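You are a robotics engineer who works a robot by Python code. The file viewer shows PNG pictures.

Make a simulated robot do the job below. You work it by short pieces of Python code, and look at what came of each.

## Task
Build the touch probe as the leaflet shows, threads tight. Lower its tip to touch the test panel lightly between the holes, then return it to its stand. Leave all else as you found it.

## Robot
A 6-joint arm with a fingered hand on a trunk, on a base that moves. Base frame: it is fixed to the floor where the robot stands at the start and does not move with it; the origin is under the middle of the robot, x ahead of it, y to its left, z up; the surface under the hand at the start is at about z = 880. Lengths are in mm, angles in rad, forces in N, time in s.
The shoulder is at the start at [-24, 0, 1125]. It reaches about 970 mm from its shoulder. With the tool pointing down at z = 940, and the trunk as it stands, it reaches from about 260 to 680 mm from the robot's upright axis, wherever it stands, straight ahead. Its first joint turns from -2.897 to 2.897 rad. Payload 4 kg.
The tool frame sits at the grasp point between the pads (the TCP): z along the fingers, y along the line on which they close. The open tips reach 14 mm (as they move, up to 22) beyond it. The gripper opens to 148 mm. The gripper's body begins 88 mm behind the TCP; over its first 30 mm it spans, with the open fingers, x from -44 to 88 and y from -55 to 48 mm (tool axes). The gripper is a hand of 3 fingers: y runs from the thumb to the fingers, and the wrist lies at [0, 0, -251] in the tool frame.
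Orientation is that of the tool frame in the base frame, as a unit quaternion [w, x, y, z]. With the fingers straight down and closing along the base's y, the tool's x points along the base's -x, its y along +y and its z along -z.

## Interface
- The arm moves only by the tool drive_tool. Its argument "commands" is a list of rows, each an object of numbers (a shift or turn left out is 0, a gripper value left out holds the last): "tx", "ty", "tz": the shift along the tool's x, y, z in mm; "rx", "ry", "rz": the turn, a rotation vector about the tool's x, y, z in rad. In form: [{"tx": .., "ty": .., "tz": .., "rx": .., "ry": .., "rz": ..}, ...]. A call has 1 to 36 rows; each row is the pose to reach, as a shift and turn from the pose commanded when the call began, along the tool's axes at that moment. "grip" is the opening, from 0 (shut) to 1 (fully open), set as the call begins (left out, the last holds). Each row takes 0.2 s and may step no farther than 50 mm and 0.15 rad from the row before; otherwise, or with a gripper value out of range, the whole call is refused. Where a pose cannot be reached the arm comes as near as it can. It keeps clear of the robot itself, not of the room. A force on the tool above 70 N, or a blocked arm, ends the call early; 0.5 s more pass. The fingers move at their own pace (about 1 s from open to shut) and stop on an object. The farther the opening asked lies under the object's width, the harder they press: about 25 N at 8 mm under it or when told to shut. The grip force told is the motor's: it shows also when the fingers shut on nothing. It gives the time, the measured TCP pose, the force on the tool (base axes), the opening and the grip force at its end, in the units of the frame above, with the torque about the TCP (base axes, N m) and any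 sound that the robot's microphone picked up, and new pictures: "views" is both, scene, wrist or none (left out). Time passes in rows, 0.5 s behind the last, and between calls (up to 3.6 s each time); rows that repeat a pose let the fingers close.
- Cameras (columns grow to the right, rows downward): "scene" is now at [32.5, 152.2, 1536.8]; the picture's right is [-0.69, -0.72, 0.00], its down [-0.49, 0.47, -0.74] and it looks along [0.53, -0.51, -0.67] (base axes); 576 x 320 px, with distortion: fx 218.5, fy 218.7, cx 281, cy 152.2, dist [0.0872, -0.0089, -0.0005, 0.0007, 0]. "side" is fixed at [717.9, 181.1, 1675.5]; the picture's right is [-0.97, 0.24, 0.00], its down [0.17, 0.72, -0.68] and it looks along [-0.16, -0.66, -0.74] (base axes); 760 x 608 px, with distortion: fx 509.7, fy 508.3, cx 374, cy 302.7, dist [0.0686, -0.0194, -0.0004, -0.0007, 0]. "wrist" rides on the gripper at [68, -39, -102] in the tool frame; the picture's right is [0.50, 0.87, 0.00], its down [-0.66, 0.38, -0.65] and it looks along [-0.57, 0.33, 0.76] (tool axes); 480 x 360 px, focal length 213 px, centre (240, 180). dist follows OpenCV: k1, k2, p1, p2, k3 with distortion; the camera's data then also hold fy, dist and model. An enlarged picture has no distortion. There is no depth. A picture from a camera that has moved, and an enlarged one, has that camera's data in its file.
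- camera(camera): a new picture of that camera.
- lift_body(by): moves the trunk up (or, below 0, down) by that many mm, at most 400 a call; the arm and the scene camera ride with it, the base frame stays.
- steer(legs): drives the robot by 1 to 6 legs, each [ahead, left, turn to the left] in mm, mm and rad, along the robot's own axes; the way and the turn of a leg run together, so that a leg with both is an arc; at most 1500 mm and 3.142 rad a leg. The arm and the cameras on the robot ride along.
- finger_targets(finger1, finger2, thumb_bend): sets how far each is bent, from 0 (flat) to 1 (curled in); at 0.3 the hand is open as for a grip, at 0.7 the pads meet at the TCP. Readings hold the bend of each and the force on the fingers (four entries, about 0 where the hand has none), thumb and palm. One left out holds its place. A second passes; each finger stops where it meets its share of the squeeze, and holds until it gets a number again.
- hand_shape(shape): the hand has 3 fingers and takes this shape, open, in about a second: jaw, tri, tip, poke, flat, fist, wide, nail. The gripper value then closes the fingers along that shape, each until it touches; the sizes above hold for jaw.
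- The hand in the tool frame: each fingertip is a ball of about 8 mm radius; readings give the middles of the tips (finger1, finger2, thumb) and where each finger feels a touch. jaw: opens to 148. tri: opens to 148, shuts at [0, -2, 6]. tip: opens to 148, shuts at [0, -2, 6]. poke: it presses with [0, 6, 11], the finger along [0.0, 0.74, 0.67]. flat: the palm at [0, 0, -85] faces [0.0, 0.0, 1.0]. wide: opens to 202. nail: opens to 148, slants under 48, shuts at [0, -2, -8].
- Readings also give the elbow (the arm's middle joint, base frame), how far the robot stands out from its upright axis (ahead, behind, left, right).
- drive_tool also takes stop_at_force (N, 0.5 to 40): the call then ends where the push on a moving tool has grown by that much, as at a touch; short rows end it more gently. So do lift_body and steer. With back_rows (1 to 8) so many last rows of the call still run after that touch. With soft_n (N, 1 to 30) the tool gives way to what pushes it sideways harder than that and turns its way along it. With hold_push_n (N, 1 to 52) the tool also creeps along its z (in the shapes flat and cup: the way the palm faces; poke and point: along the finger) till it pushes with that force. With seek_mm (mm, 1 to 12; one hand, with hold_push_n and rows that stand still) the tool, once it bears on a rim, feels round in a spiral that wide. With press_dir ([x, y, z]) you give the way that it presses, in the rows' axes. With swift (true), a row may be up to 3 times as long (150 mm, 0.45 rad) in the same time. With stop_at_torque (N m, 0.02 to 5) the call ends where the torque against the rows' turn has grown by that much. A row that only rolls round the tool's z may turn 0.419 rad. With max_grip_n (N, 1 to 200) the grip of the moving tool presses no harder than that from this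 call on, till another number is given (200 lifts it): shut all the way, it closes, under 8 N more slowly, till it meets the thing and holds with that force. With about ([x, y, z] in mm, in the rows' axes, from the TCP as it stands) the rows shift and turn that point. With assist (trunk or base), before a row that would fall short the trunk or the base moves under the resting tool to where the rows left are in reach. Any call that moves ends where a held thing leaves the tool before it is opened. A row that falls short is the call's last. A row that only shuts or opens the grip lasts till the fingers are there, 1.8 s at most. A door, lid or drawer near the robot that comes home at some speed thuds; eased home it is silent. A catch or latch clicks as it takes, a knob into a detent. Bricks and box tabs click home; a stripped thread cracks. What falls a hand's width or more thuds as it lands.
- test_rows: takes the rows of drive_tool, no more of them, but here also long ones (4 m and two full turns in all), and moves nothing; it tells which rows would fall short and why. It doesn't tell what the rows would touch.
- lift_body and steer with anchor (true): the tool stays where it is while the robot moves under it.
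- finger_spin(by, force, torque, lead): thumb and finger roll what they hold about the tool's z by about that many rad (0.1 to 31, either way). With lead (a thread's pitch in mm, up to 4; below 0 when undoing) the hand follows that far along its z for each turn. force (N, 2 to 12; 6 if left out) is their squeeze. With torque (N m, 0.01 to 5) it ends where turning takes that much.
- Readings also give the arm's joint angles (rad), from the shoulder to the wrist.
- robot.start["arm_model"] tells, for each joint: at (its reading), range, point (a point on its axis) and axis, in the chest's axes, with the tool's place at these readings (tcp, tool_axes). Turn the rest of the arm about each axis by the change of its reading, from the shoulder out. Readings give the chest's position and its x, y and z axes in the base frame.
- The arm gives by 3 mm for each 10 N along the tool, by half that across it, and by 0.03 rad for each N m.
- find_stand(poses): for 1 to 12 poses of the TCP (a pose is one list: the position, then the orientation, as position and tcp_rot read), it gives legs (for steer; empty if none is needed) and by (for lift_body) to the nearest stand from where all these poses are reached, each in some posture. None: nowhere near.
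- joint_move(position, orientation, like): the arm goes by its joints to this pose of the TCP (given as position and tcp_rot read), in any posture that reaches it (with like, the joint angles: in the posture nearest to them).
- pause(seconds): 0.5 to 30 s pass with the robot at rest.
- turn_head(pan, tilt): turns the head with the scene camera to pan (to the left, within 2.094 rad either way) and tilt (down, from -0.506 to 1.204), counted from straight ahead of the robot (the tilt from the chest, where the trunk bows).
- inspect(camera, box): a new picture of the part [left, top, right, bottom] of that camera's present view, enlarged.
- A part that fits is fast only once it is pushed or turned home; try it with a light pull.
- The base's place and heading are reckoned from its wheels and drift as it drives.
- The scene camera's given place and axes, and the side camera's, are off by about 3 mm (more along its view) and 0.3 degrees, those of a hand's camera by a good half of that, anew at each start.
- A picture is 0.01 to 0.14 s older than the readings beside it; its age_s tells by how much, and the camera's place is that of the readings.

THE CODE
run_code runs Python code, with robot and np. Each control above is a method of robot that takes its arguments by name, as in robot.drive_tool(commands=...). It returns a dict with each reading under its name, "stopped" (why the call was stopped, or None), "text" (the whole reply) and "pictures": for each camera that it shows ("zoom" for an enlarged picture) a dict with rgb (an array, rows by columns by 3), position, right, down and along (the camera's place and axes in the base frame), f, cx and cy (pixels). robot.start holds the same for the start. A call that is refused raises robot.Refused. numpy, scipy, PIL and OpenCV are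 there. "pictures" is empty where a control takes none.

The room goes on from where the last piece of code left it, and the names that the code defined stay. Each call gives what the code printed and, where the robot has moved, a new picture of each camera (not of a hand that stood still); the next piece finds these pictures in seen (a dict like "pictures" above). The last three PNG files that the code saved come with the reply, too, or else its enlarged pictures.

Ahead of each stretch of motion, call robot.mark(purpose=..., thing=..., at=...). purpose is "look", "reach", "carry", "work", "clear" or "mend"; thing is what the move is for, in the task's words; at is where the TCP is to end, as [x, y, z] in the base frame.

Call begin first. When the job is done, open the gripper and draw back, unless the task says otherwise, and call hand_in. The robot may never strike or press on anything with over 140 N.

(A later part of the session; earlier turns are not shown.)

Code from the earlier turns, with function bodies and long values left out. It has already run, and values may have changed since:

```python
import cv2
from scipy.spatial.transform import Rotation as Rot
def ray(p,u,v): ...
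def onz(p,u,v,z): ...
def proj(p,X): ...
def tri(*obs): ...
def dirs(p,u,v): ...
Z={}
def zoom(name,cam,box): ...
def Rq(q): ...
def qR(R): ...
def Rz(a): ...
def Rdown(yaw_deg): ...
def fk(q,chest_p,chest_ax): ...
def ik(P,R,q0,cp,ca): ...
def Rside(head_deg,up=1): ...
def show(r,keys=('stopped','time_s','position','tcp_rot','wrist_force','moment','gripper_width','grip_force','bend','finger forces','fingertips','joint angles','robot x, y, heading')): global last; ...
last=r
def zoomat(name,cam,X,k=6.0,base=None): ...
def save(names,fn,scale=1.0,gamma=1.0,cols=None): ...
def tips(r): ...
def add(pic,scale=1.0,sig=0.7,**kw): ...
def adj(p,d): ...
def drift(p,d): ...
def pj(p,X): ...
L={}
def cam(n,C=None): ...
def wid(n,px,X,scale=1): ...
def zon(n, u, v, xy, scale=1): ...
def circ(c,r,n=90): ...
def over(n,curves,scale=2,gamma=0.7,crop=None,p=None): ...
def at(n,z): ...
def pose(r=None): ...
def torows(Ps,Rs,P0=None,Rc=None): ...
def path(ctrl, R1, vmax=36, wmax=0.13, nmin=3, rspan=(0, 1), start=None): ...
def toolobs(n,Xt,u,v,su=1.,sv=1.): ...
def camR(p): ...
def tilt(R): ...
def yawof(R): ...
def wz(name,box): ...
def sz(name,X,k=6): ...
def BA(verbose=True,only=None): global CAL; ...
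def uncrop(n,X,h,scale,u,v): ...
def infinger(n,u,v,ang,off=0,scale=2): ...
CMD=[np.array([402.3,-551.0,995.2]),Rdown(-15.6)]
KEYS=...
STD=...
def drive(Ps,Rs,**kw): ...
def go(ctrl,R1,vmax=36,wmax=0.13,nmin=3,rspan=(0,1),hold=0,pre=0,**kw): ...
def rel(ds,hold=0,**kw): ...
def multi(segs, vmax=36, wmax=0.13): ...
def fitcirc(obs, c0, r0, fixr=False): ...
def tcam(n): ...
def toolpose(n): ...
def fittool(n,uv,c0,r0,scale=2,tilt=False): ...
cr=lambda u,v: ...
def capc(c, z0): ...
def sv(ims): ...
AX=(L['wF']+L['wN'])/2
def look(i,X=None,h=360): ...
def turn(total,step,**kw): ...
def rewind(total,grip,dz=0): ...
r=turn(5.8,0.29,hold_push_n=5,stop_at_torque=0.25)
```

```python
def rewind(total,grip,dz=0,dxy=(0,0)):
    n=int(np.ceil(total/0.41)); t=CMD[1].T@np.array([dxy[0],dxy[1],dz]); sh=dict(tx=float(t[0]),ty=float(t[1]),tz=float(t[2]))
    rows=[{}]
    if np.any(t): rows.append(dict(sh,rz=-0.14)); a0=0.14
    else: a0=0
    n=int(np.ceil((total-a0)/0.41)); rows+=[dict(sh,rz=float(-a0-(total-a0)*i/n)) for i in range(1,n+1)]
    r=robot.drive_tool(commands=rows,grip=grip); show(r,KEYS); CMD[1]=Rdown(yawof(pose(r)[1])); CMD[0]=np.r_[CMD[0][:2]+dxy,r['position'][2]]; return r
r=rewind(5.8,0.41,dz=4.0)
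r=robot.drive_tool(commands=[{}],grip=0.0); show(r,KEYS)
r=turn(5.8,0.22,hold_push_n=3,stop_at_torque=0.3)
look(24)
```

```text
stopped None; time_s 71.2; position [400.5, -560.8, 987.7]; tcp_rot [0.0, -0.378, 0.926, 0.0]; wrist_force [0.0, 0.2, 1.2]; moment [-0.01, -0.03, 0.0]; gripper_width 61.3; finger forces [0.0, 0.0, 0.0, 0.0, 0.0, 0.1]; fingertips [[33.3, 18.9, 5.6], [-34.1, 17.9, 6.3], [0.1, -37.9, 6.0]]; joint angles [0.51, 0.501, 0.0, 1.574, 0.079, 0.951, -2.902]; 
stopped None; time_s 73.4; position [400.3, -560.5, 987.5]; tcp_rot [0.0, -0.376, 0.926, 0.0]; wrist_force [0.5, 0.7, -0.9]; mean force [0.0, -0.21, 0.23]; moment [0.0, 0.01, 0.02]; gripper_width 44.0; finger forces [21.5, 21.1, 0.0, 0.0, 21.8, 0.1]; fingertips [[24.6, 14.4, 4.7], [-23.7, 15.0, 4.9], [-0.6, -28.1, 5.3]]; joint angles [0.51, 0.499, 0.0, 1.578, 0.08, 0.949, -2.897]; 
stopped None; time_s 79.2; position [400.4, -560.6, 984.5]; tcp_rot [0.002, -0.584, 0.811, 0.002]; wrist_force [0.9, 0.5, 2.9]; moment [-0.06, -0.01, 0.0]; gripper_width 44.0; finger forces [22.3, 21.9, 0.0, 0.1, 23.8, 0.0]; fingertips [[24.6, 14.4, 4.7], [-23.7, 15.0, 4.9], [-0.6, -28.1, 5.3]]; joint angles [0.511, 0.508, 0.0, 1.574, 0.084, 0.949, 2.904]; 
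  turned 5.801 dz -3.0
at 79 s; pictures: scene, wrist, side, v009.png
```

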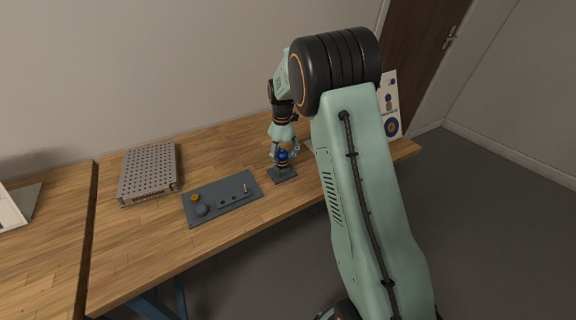

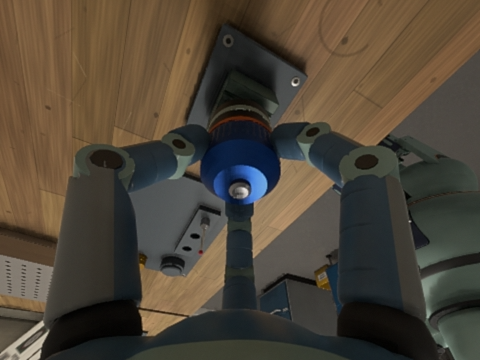

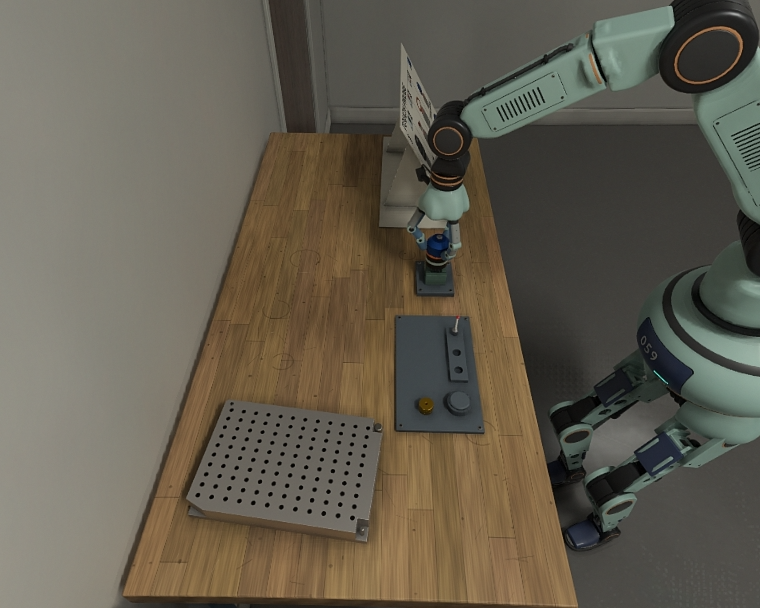

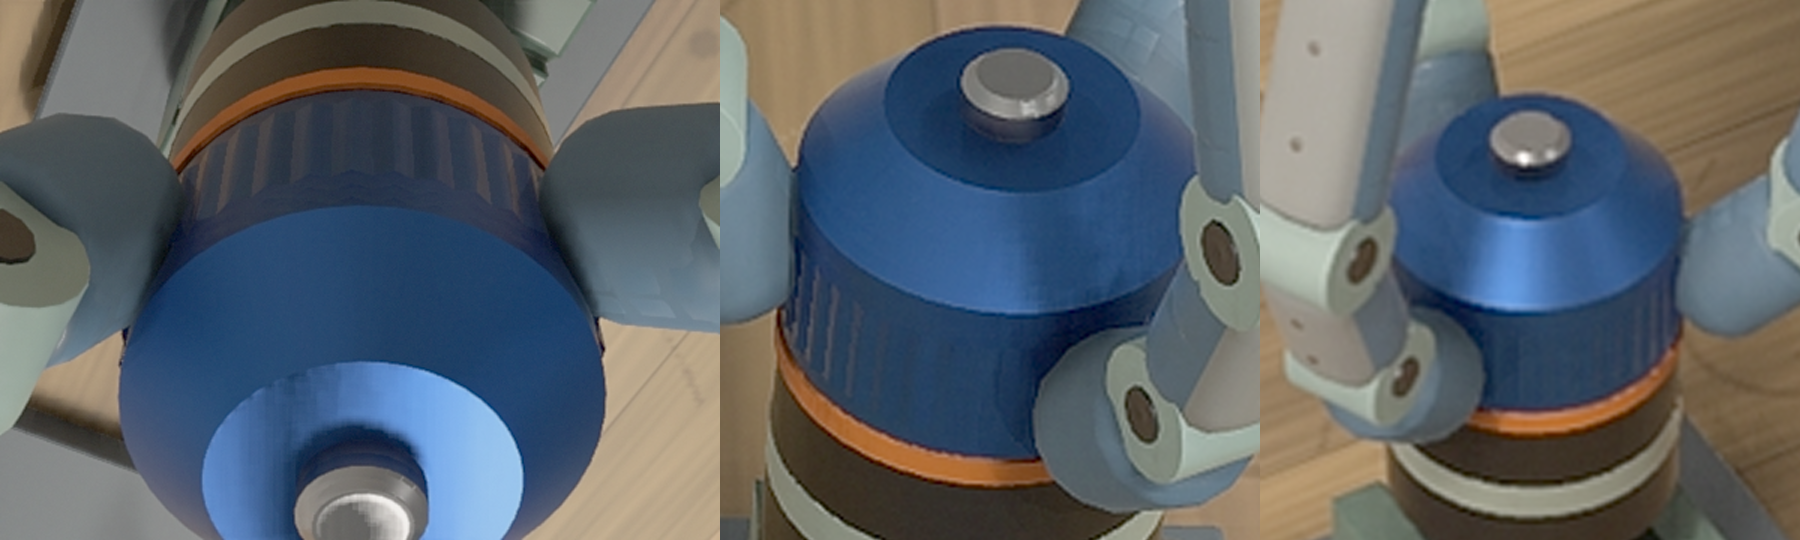

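```python
r=rewind(3.7,0.41,dz=3.0)
r=robot.drive_tool(commands=[{}],grip=0.0); show(r,KEYS)
r=turn(3.7,0.14,hold_push_n=3,stop_at_torque=0.4)
look(25)
```

```text
stopped None; time_s 82.5; position [399.7, -559.9, 987.6]; tcp_rot [0.001, 0.615, 0.789, -0.001]; wrist_force [-0.6, -0.3, 0.4]; moment [-0.01, 0.04, 0.0]; gripper_width 60.7; finger forces [0.0, 0.1, 0.1, 0.0, 0.0, 0.0]; fingertips [[33.2, 18.9, 5.5], [-32.4, 18.7, 4.5], [0.3, -38.3, 6.0]]; joint angles [0.508, 0.499, 0.0, 1.578, 0.077, 0.949, -0.798]; 
stopped None; time_s 83.9; position [400.3, -559.1, 986.1]; tcp_rot [0.0, 0.618, 0.786, 0.0]; wrist_force [-0.3, -0.7, -0.1]; mean force [-0.33, -0.09, 0.09]; moment [0.0, 0.03, -0.01]; gripper_width 40.9; finger forces [21.6, 22.0, 0.0, 0.0, 23.1, 0.1]; fingertips [[23.9, 13.1, 5.7], [-25.1, 16.1, 5.2], [0.2, -27.4, 6.7]]; joint angles [0.508, 0.501, 0.0, 1.578, 0.079, 0.948, -0.792]; 
stopped stopped in row 12: the torque grew by the amount asked; the commanded pose is now the measured one; time_s 87.5; position [400.6, -559.0, 985.6]; tcp_rot [0.0, 0.99, 0.142, 0.001]; wrist_force [0.5, -1.8, 1.3]; moment [-0.01, -0.02, 0.3]; gripper_width 41.2; finger forces [23.2, 23.4, 0.0, 0.1, 24.8, 0.0]; fingertips [[23.8, 12.9, 4.5], [-24.1, 14.7, 5.6], [-0.1, -27.7, 5.0]]; joint angles [0.51, 0.503, 0.0, 1.576, 0.082, 0.946, 0.728]; 
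  >> stopped in row 12 the torque grew by the amount asked; the commanded pose is now the measured one
  turned 1.52 dz -0.5
at 87 s; pictures: scene, wrist, side, v010.png
```

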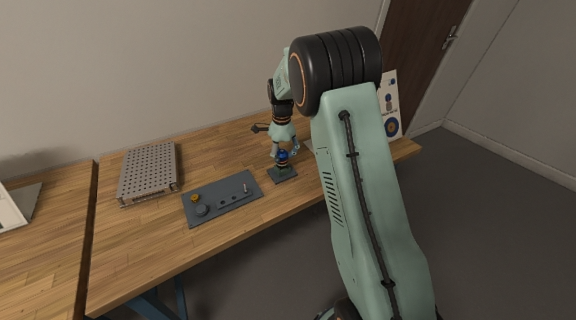

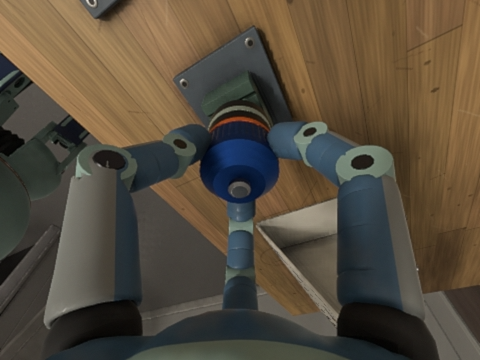

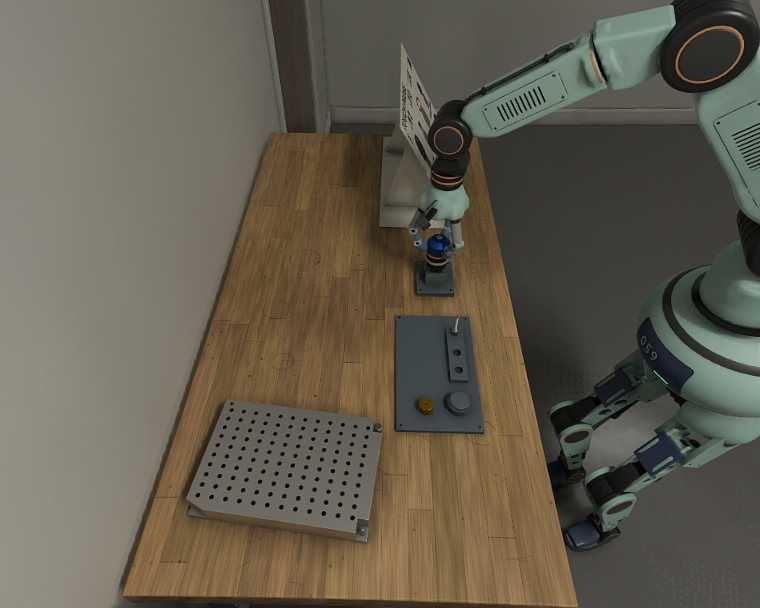

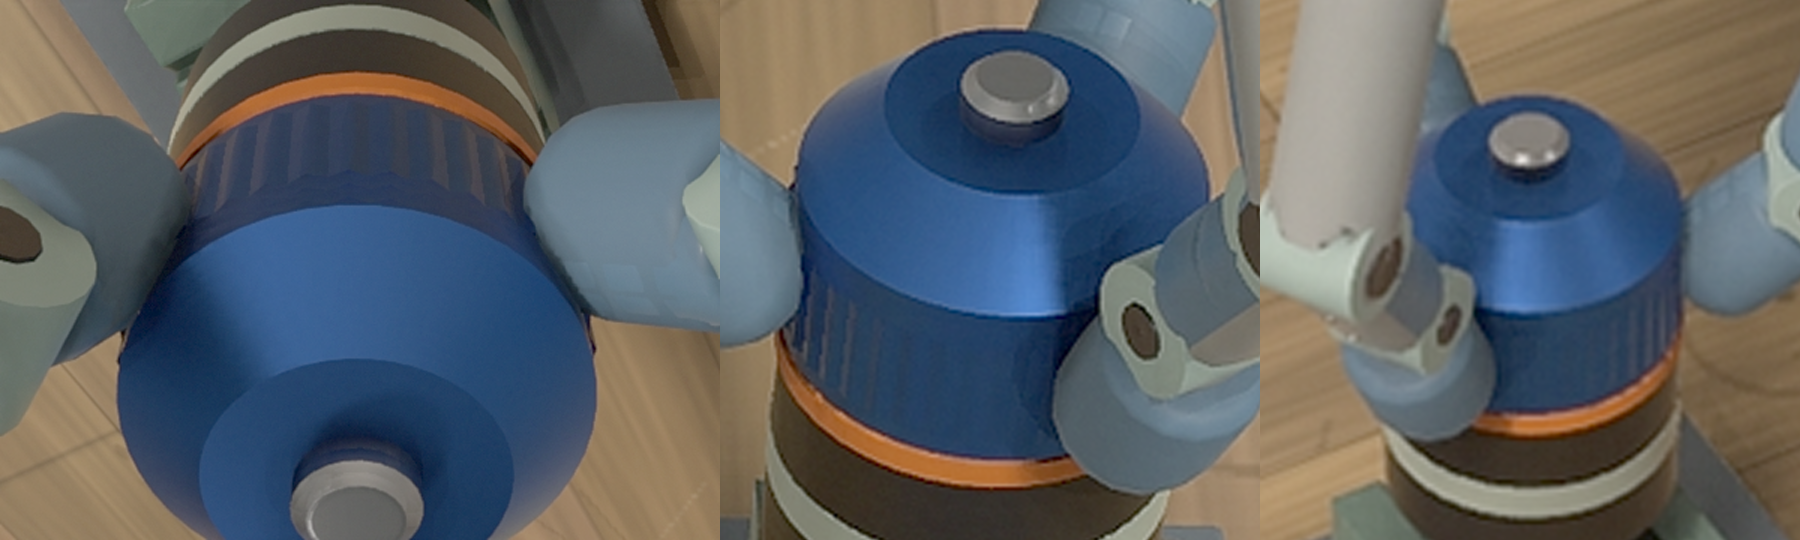

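```python
r=turn(0.3,0.025,stop_at_torque=0.45)
print(r['text'])
look(26)
```

```text
stopped None; time_s 92.6; position [400.8, -559.0, 985.5]; tcp_rot [0.0, 1.0, -0.004, 0.001]; wrist_force [-1.6, -0.4, 3.1]; moment [0.04, -0.02, 0.66]; gripper_width 41.1; finger forces [23.2, 23.5, 0.1, 0.0, 23.1, 0.1]; fingertips [[23.8, 12.9, 4.5], [-24.8, 14.4, 5.0], [0.1, -27.1, 4.6]]; joint angles [0.51, 0.504, 0.0, 1.576, 0.084, 0.946, 1.019]; 
  turned 0.291 dz -0.1
time_s: 92.6
position: [400.8, -559.0, 985.5]
tcp_rot: [0.0, 1.0, -0.004, 0.001]
wrist_force: [-1.6, -0.4, 3.1]
moment: [0.04, -0.02, 0.66]
gripper_width: 41.1
grip_force: 25.0
shape: jaw
bend: [0.6, 0.59, 0.59]
finger forces: [23.2, 23.5, 0.1, 0.0, 23.1, 0.1]
fingertips: [[23.8, 12.9, 4.5], [-24.8, 14.4, 5.0], [0.1, -27.1, 4.6]]
touch: [[20.7, 11.4, 5.0], [-21.3, 11.9, 4.2], [-0.1, -23.1, 5.4]]
joint angles: [0.51, 0.504, 0.0, 1.576, 0.084, 0.946, 1.019]
elbow: [141.4, -401.4, 1409.2]
joints allow a turn about the tool's z of: [1.92, -4.014]
trunk travel left (down, up): [-275.0, 42.0]
robot x, y, heading: [-59.9, -299.6, -0.007]
stands out: [556.0, 278.0, 361.0, 317.0]
chest position: [-113.4, -297.9, 1128.7]
chest axes: [[0.9912, -0.0029, -0.1321], [0.0029, 1.0, 0.0], [0.1321, -0.0004, 0.9912]]
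head pan, tilt: [-0.766, 0.738]
at 93 s; pictures: scene, wrist, side, v011.png
```

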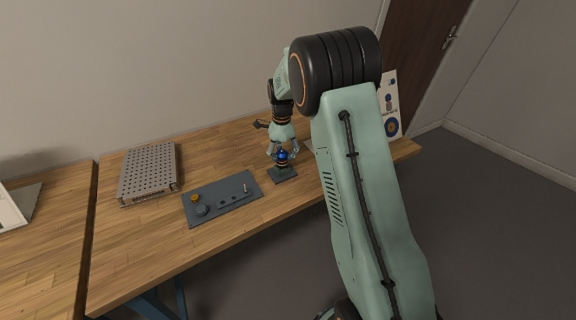

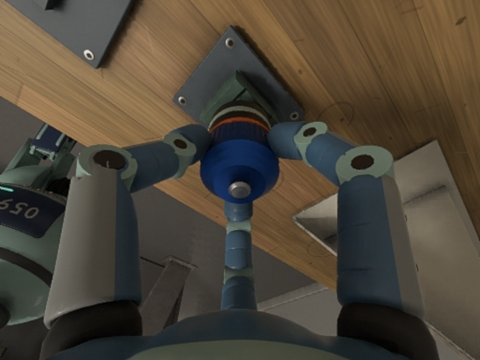

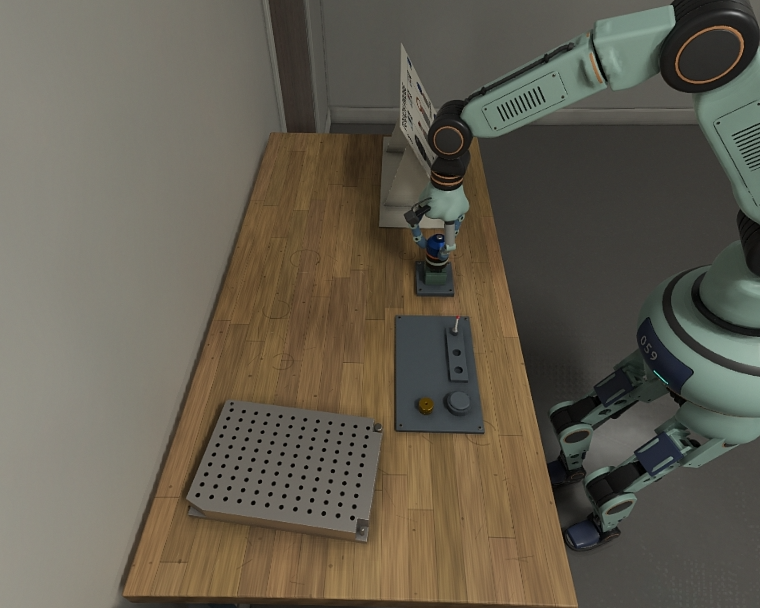

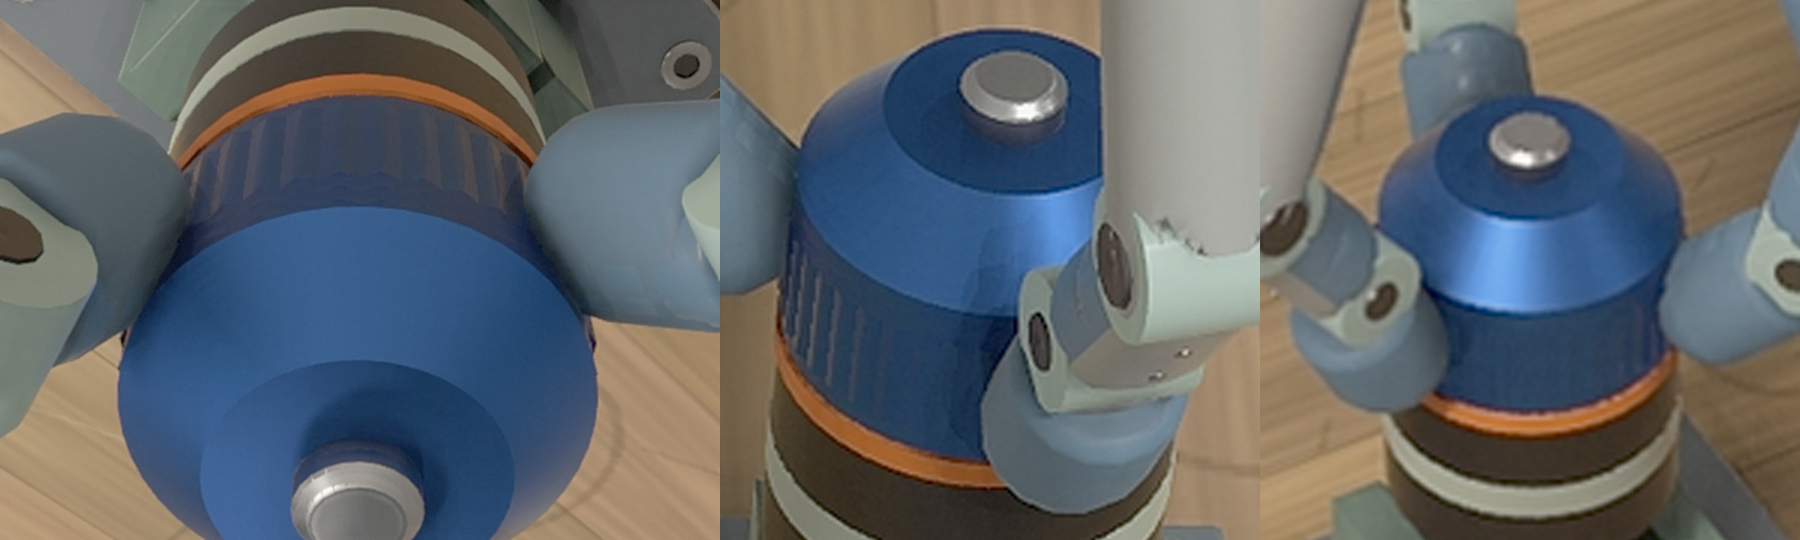

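```python
def unwrap(n,p,c,r,zs,a0,a1,N=1400):
    a=np.linspace(a0,a1,N); out=[]
    for z in zs:
        q=pj(p,np.stack([c[0]+r*np.cos(a),c[1]+r*np.sin(a),np.full(N,z)],1)).astype(np.float32)-0.5
        out.append(cv2.remap(Z[n]['rgb'],q[None,:,0],q[None,:,1],cv2.INTER_CUBIC)[0])
    o=np.array(out).astype(float); return np.clip(255*(o/255)**0.6*1.8,0,255).astype(np.uint8)
rows=[unwrap(n,tcam(n),[-.4,0.2],23.5,np.linspace(-4,20,150),np.radians(-80),np.radians(20)) for n in('w24a','w25a','w26a')]
rows2=[unwrap(n,cam(n),AX+[0.2,0,0],23.5,np.linspace(992,966,150),np.radians(-15),np.radians(85)) for n in('s24','s25','s26')]
sv([np.concatenate(rows+rows2,0)])
```

```text
at 93 s; pictures: v012.png
```

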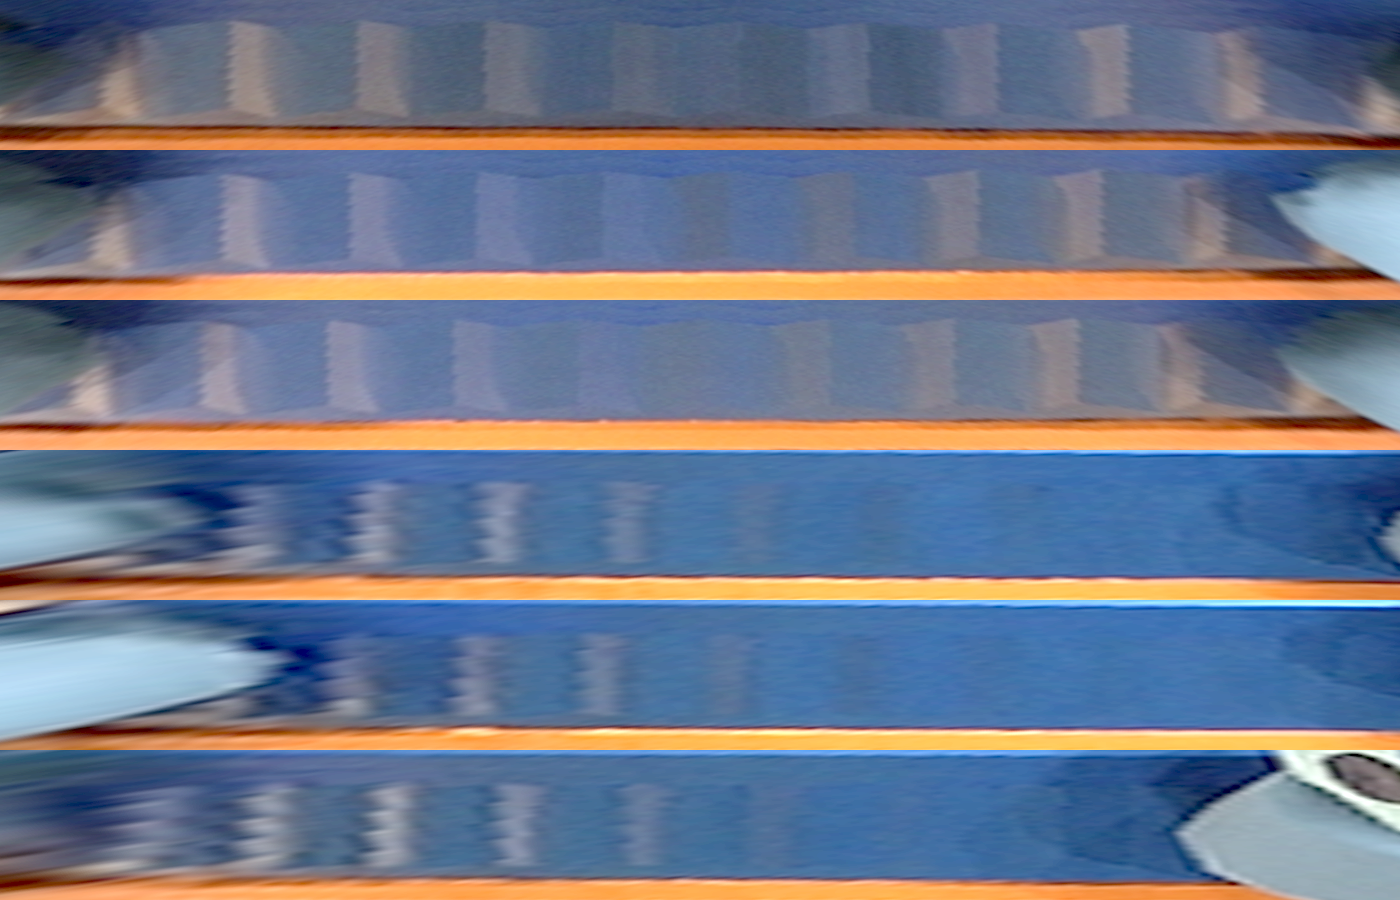

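```python
r=turn(0.3,0.03,stop_at_torque=0.35)
wz('w27a',[180,105,300,195]); sz('s27',AX)
rows=[unwrap(n,tcam(n),[-.4,0.2],23.5,np.linspace(-4,20,150),np.radians(-80),np.radians(20)) for n in('w26a','w27a')]
rows2=[unwrap(n,cam(n),AX+[0.2,0,0],23.5,np.linspace(992,966,150),np.radians(-15),np.radians(135)) for n in('s26','s27')]
sv([np.concatenate(rows+rows2,0)])
```

```text
stopped None; time_s 94.9; position [400.7, -559.1, 985.3]; tcp_rot [0.001, 0.989, -0.149, 0.002]; wrist_force [0.3, 1.1, 2.7]; moment [-0.02, -0.04, 0.87]; gripper_width 41.5; finger forces [25.3, 24.4, 0.1, 0.1, 25.4, 0.1]; fingertips [[23.8, 12.9, 4.5], [-24.4, 15.5, 5.4], [0.1, -27.1, 4.6]]; joint angles [0.51, 0.503, 0.0, 1.58, 0.079, 0.941, 1.314]; 
  turned 0.295 dz -0.2
at 95 s; pictures: scene, wrist, side, v013.png
```

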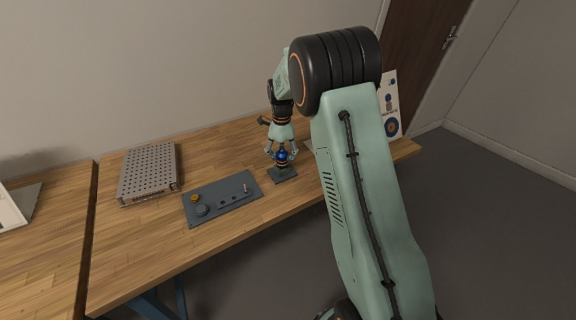

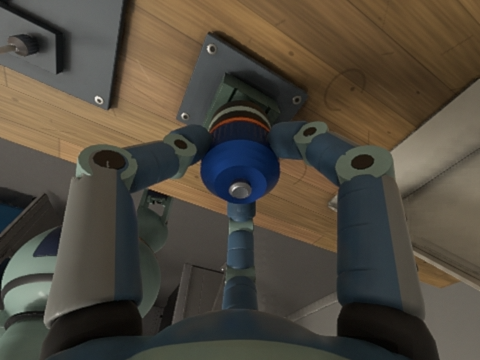

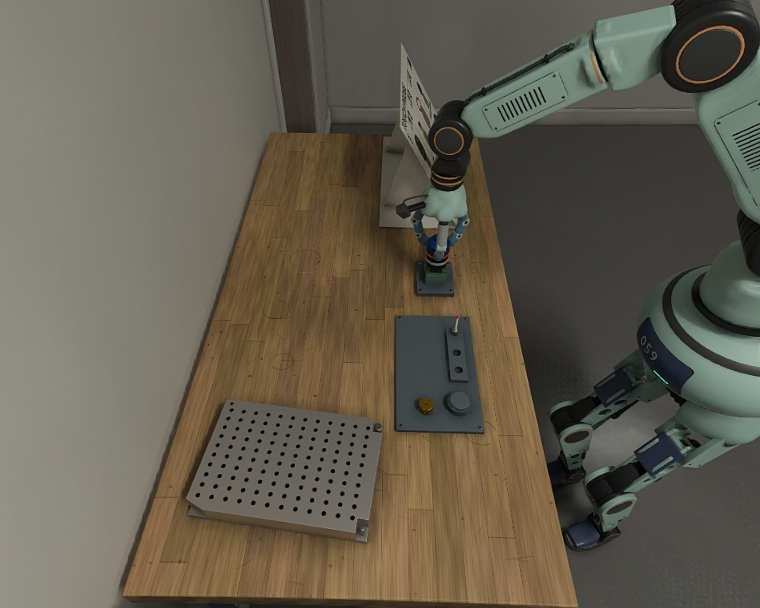

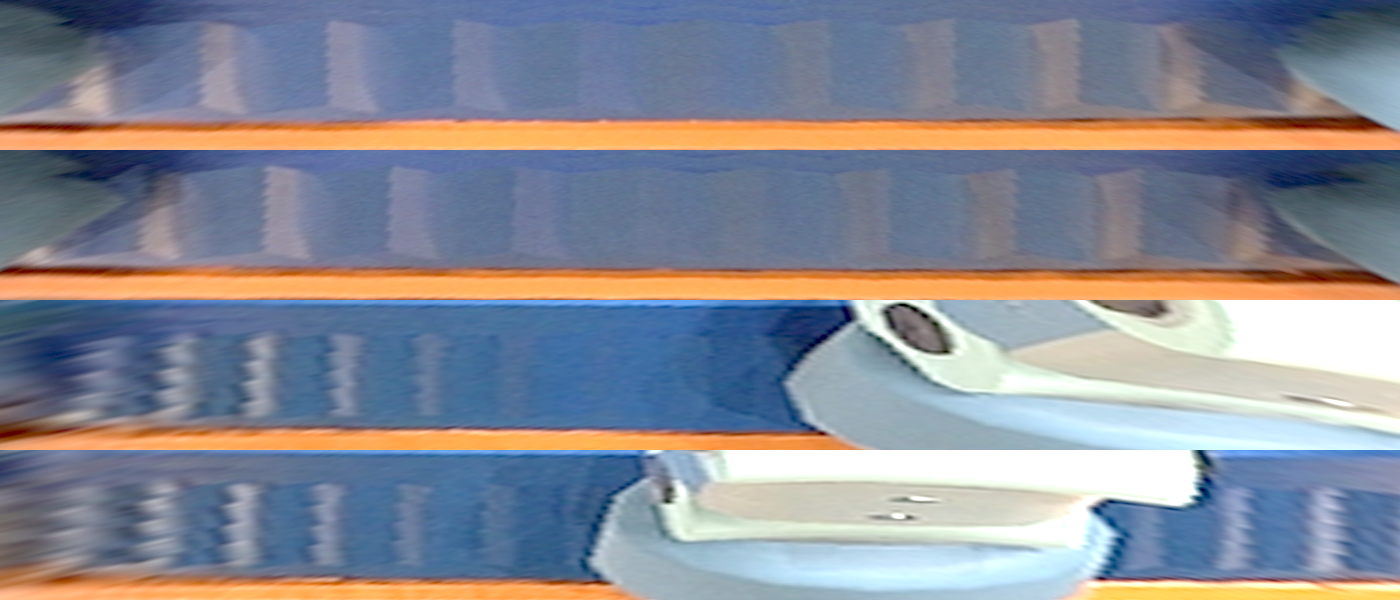

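```python
def withtilt(yaw,tx,ty): return Rot.from_rotvec([ty*1e-3,-tx*1e-3,0]).as_matrix()@Rdown(yaw)
CMD[0]=np.array([400.5,-559.3,985.4]); CMD[1]=withtilt(yawof(pose()[1])-0.8,2,-0.5); print(1000*CMD[1][:2,2],yawof(CMD[1]))
robot.mark(purpose='clear',thing='blue cap',at=[400.5,-559.3,1035])
r=drive([CMD[0]],[CMD[1]],grip=0.41)
sz('s28',AX+[0,0,15]); 
tgt=np.r_[L['gold'][:2]+[1.1,0.3],907.2]; P=CMD[0]; print(tgt)
robot.mark(purpose='reach',thing='gold module',at=tgt.tolist())
Ps,Rs=path([P+[0,0,80],P+[5,15,110],tgt+[-15,-50,170],tgt+[0,0,130],tgt+[0,0,60],tgt+[0,0,0]],Rdown(-37),vmax=36,wmax=0.145,rspan=(0.02,0.85),start=CMD); print(len(Ps))
r=drive(Ps,Rs)
wz('w29a',[190,120,290,195]); wz('w29b',[60,30,420,300])
sv([over('w29a',[],2,0.7),over('w29b',[L[k] for k in('scr1','scr2','h1','h2','gold')],2,0.7)])
sv([over('s28',[],4,0.6,(AX+[0,0,15],400))])
```

```text
[ 2.  -0.5] 162.06498024317665
stopped None; time_s 96.0; position [400.8, -560.0, 984.4]; tcp_rot [0.001, 0.987, -0.161, 0.001]; wrist_force [0.1, 0.8, 0.0]; mean force [0.54, 0.33, 1.86]; moment [0.04, -0.02, 0.01]; gripper_width 61.3; finger forces [0.0, 0.1, 0.0, 0.1, 0.0, 0.0]; fingertips [[33.0, 19.0, 6.0], [-33.3, 18.6, 6.0], [-0.3, -37.5, 6.1]]; joint angles [0.51, 0.503, 0.0, 1.581, 0.079, 0.939, 1.339]; 
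  read-cmd [ 0.3 -0.7 -1. ] tilt [ 1.65 -2.3 ] yaw 161.5
[ 518.32 -251.36  907.2 ]
34
stopped None; time_s 103.1; position [522.9, -253.0, 907.2]; tcp_rot [-0.002, 0.326, 0.945, -0.001]; wrist_force [-0.3, -0.3, 1.2]; moment [-0.03, 0.05, 0.03]; gripper_width 61.2; finger forces [0.1, 0.0, 0.0, 0.1, 0.0, 0.1]; fingertips [[33.0, 19.0, 6.0], [-33.3, 18.6, 6.0], [-0.3, -37.5, 6.1]]; joint angles [-0.077, 0.74, 0.0, 1.347, -0.012, 0.927, -0.827]; 
  read-cmd [ 4.58 -1.64  0.  ] tilt [-4.44 -0.59] yaw -38.1
at 103 s; pictures: scene, wrist, side, v014.png, v015.png
```

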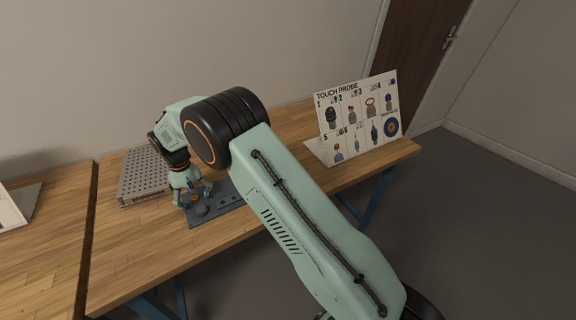

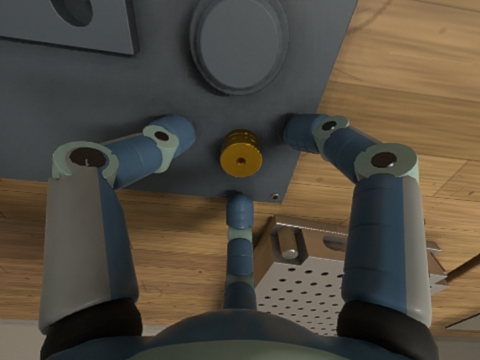

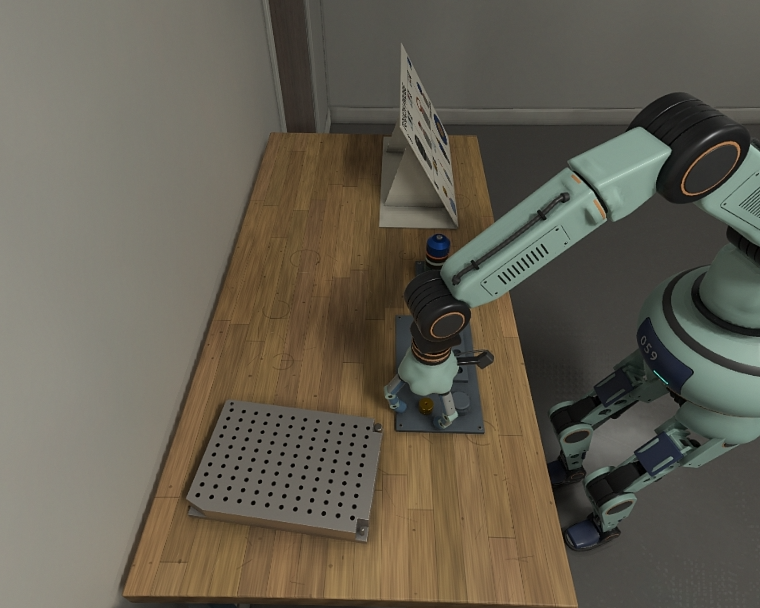

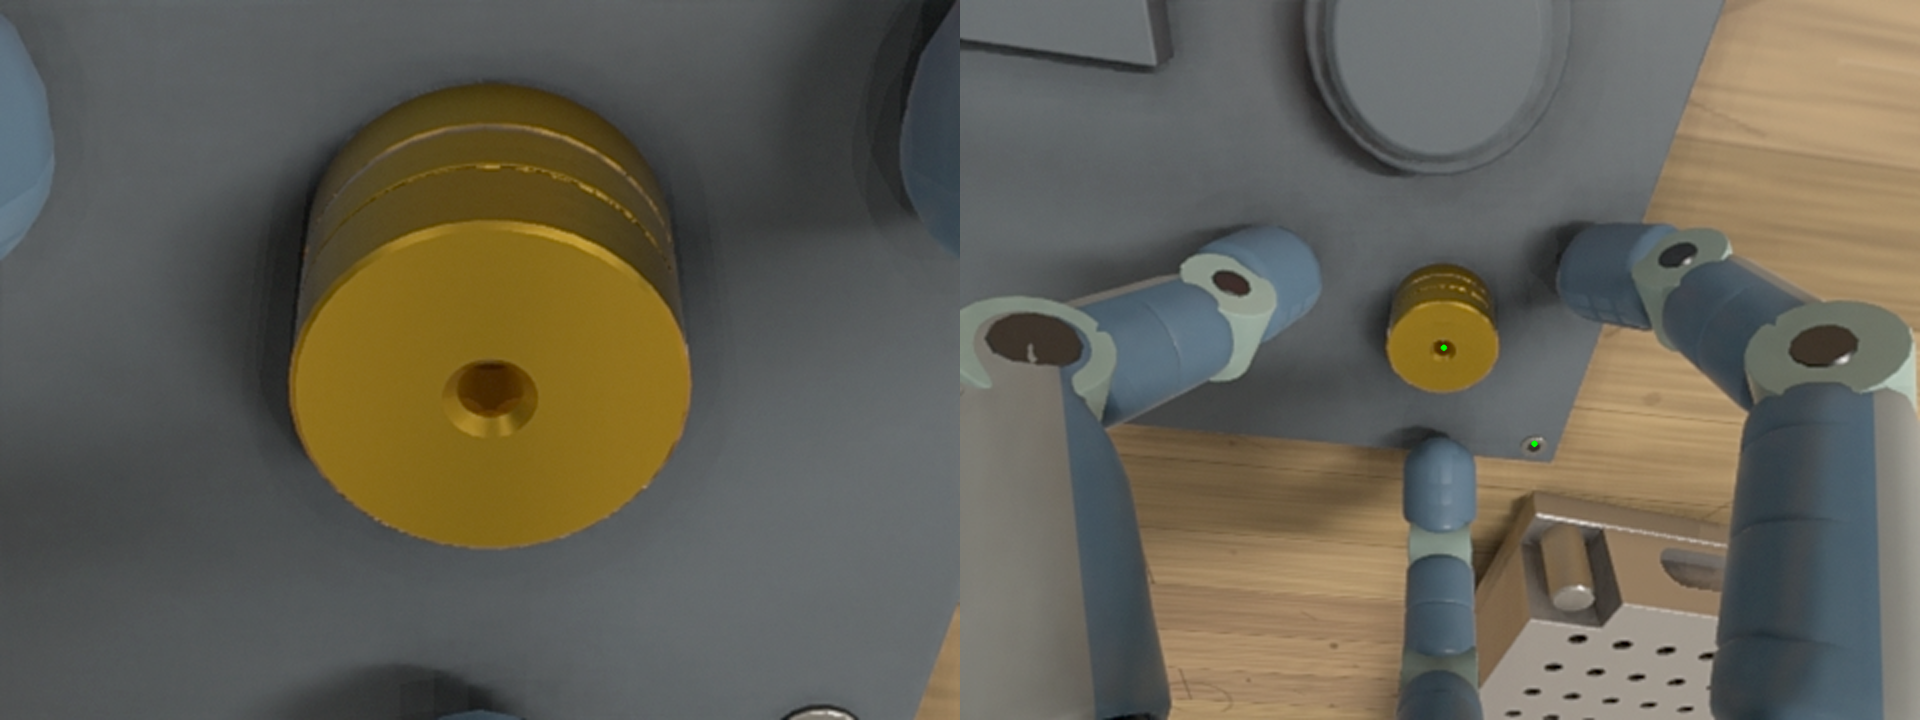

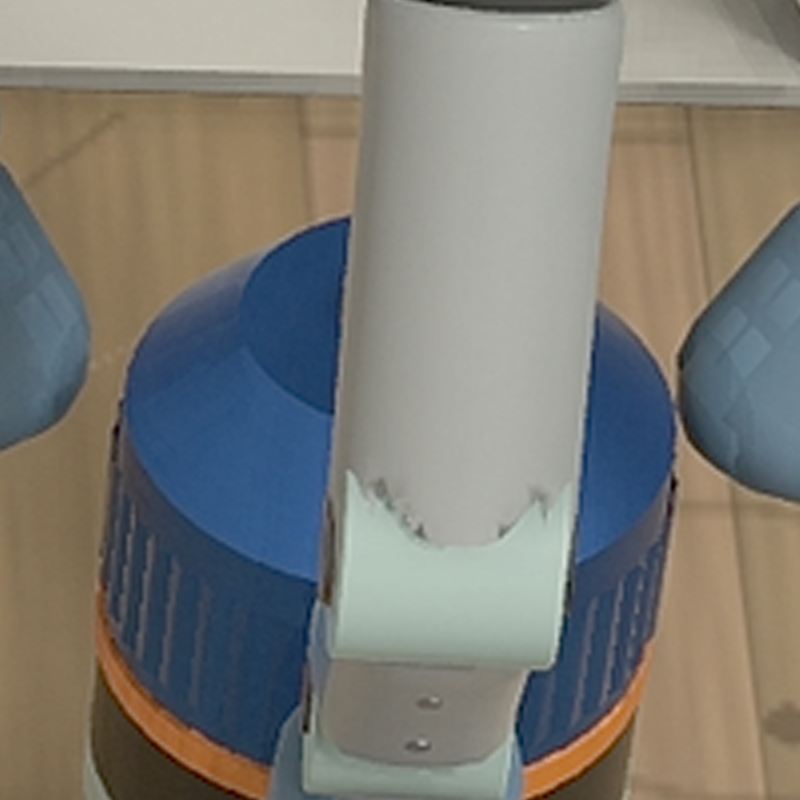

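```python
add('w29a',2,sig=1.2,gold=(490,398)); add('w29b',2,scr2=(573,444))
BA(False); P,R=toolpose('w29a'); print(P,1000*R[:2,2],yawof(R),R.T@(L['gold']-P),L['gold'])
c,e=fittool('w29a',[(490,220),(290,385),(691,385),(490,548),(350,503),(630,505),(350,268),(630,268)],[3,-2,1],12.5); print(c,e)
Pf,Rf,_=fk(last['joint angles'],np.array(last['chest position']),last['chest axes']); print(Pf,1000*Rf[:2,2],yawof(Rf))
```

```text
rms 0.42 []
[ 520.51 -253.03  908.67] [-3.61  0.93] -37.87224225177405 [ 3.11 -1.08  2.3 ] [ 517.38 -251.97  906.39]
[ 3.59 -1.32  1.72] 0.11
[ 523.18 -253.6   907.34] [-4.63  0.19] -37.99200177993192
at 103 s; pictures: none, as the robot has not moved
```

```python
CMD[0]=np.array([522.6,-253.2,907.6]); CMD[1]=withtilt(-38,-4.0,0.2)
tgt=CMD[0]+Rdown(-38)@[3.3,-1.2,0]+[0,0,-2.0]
r=go([tgt],Rdown(-38),nmin=3,grip=0.27)
wz('w30a',[190,120,290,195]); sv([over('w30a',[],2,0.7)])
```

```text
stopped None; time_s 104.2; position [518.1, -252.7, 905.1]; tcp_rot [0.002, 0.323, 0.946, 0.001]; wrist_force [-0.5, -0.2, 0.5]; moment [0.0, 0.01, 0.02]; gripper_width 38.5; finger forces [0.0, 0.0, 0.0, 0.1, 0.0, 0.1]; fingertips [[20.3, 11.7, 4.9], [-20.7, 12.0, 4.4], [0.4, -24.6, 6.0]]; joint angles [-0.079, 0.73, 0.0, 1.377, -0.014, 0.899, -0.829]; 
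  read-cmd [-1.16 -0.59 -0.5 ] tilt [4.43 0.6 ] yaw -37.7
at 104 s; pictures: scene, wrist, side, v016.png
```

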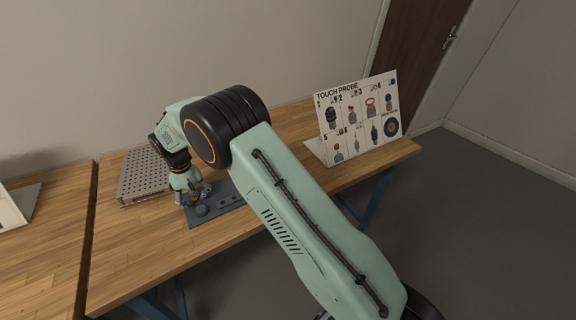

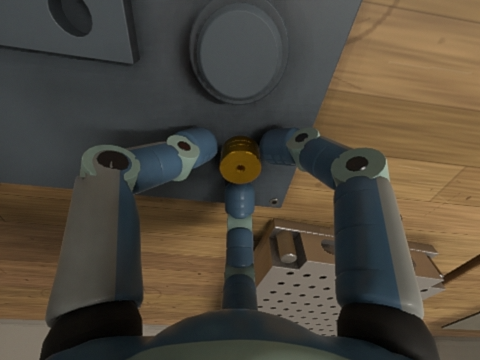

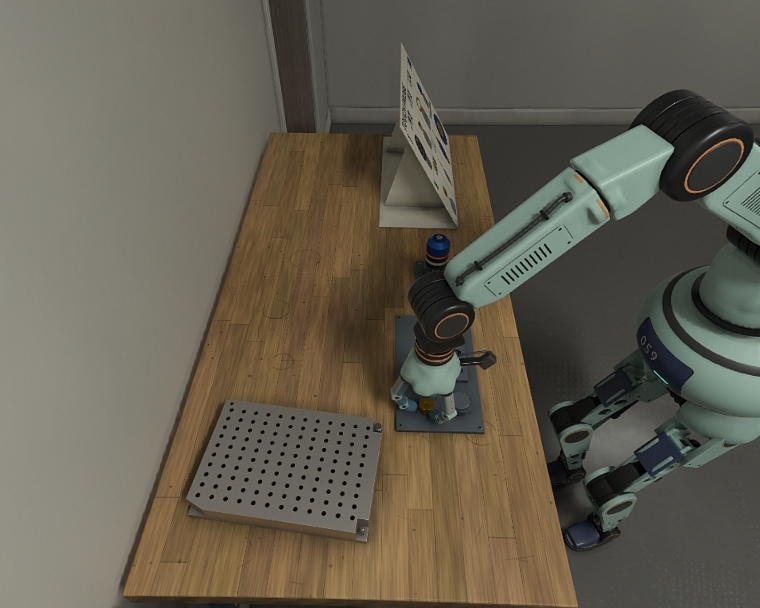

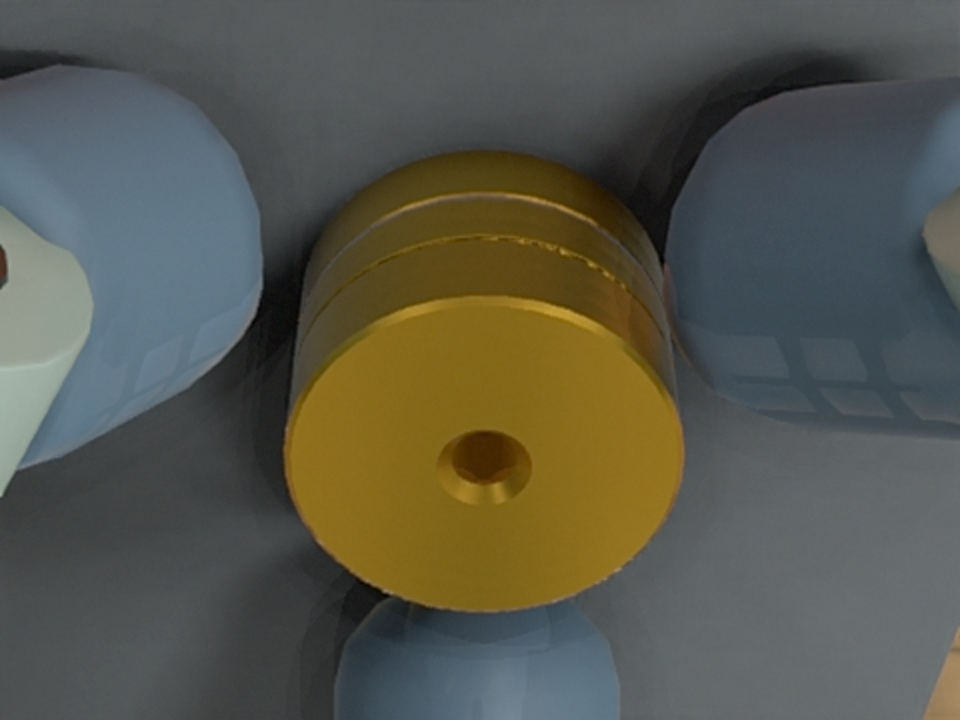

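```python
sz('s30',AX+[0,0,20])
r=drive([CMD[0]],[CMD[1]],grip=0.0,max_grip_n=20)
assert 17<r['gripper_width']<28
wz('w31a',[190,120,290,195]); sv([over('w31a',[],2,0.7),over('s30',[AX+[0,0,28]],4,0.6,(AX+[0,0,20],360))])
```

```text
stopped None; time_s 105.3; position [518.1, -252.6, 905.0]; tcp_rot [0.002, 0.323, 0.946, 0.001]; wrist_force [-0.3, -0.4, -0.2]; mean force [-0.09, 0.32, 0.24]; moment [0.01, 0.01, 0.0]; gripper_width 19.7; finger forces [12.4, 12.1, 0.0, 0.0, 12.6, 0.0]; fingertips [[14.2, 9.9, 6.4], [-15.2, 7.9, 5.1], [-0.5, -16.8, 5.9]]; joint angles [-0.079, 0.73, 0.0, 1.377, -0.014, 0.899, -0.829]; 
  read-cmd [-1.16 -0.49 -0.6 ] tilt [4.43 0.6 ] yaw -37.7
at 105 s; pictures: scene, wrist, side, v017.png
```

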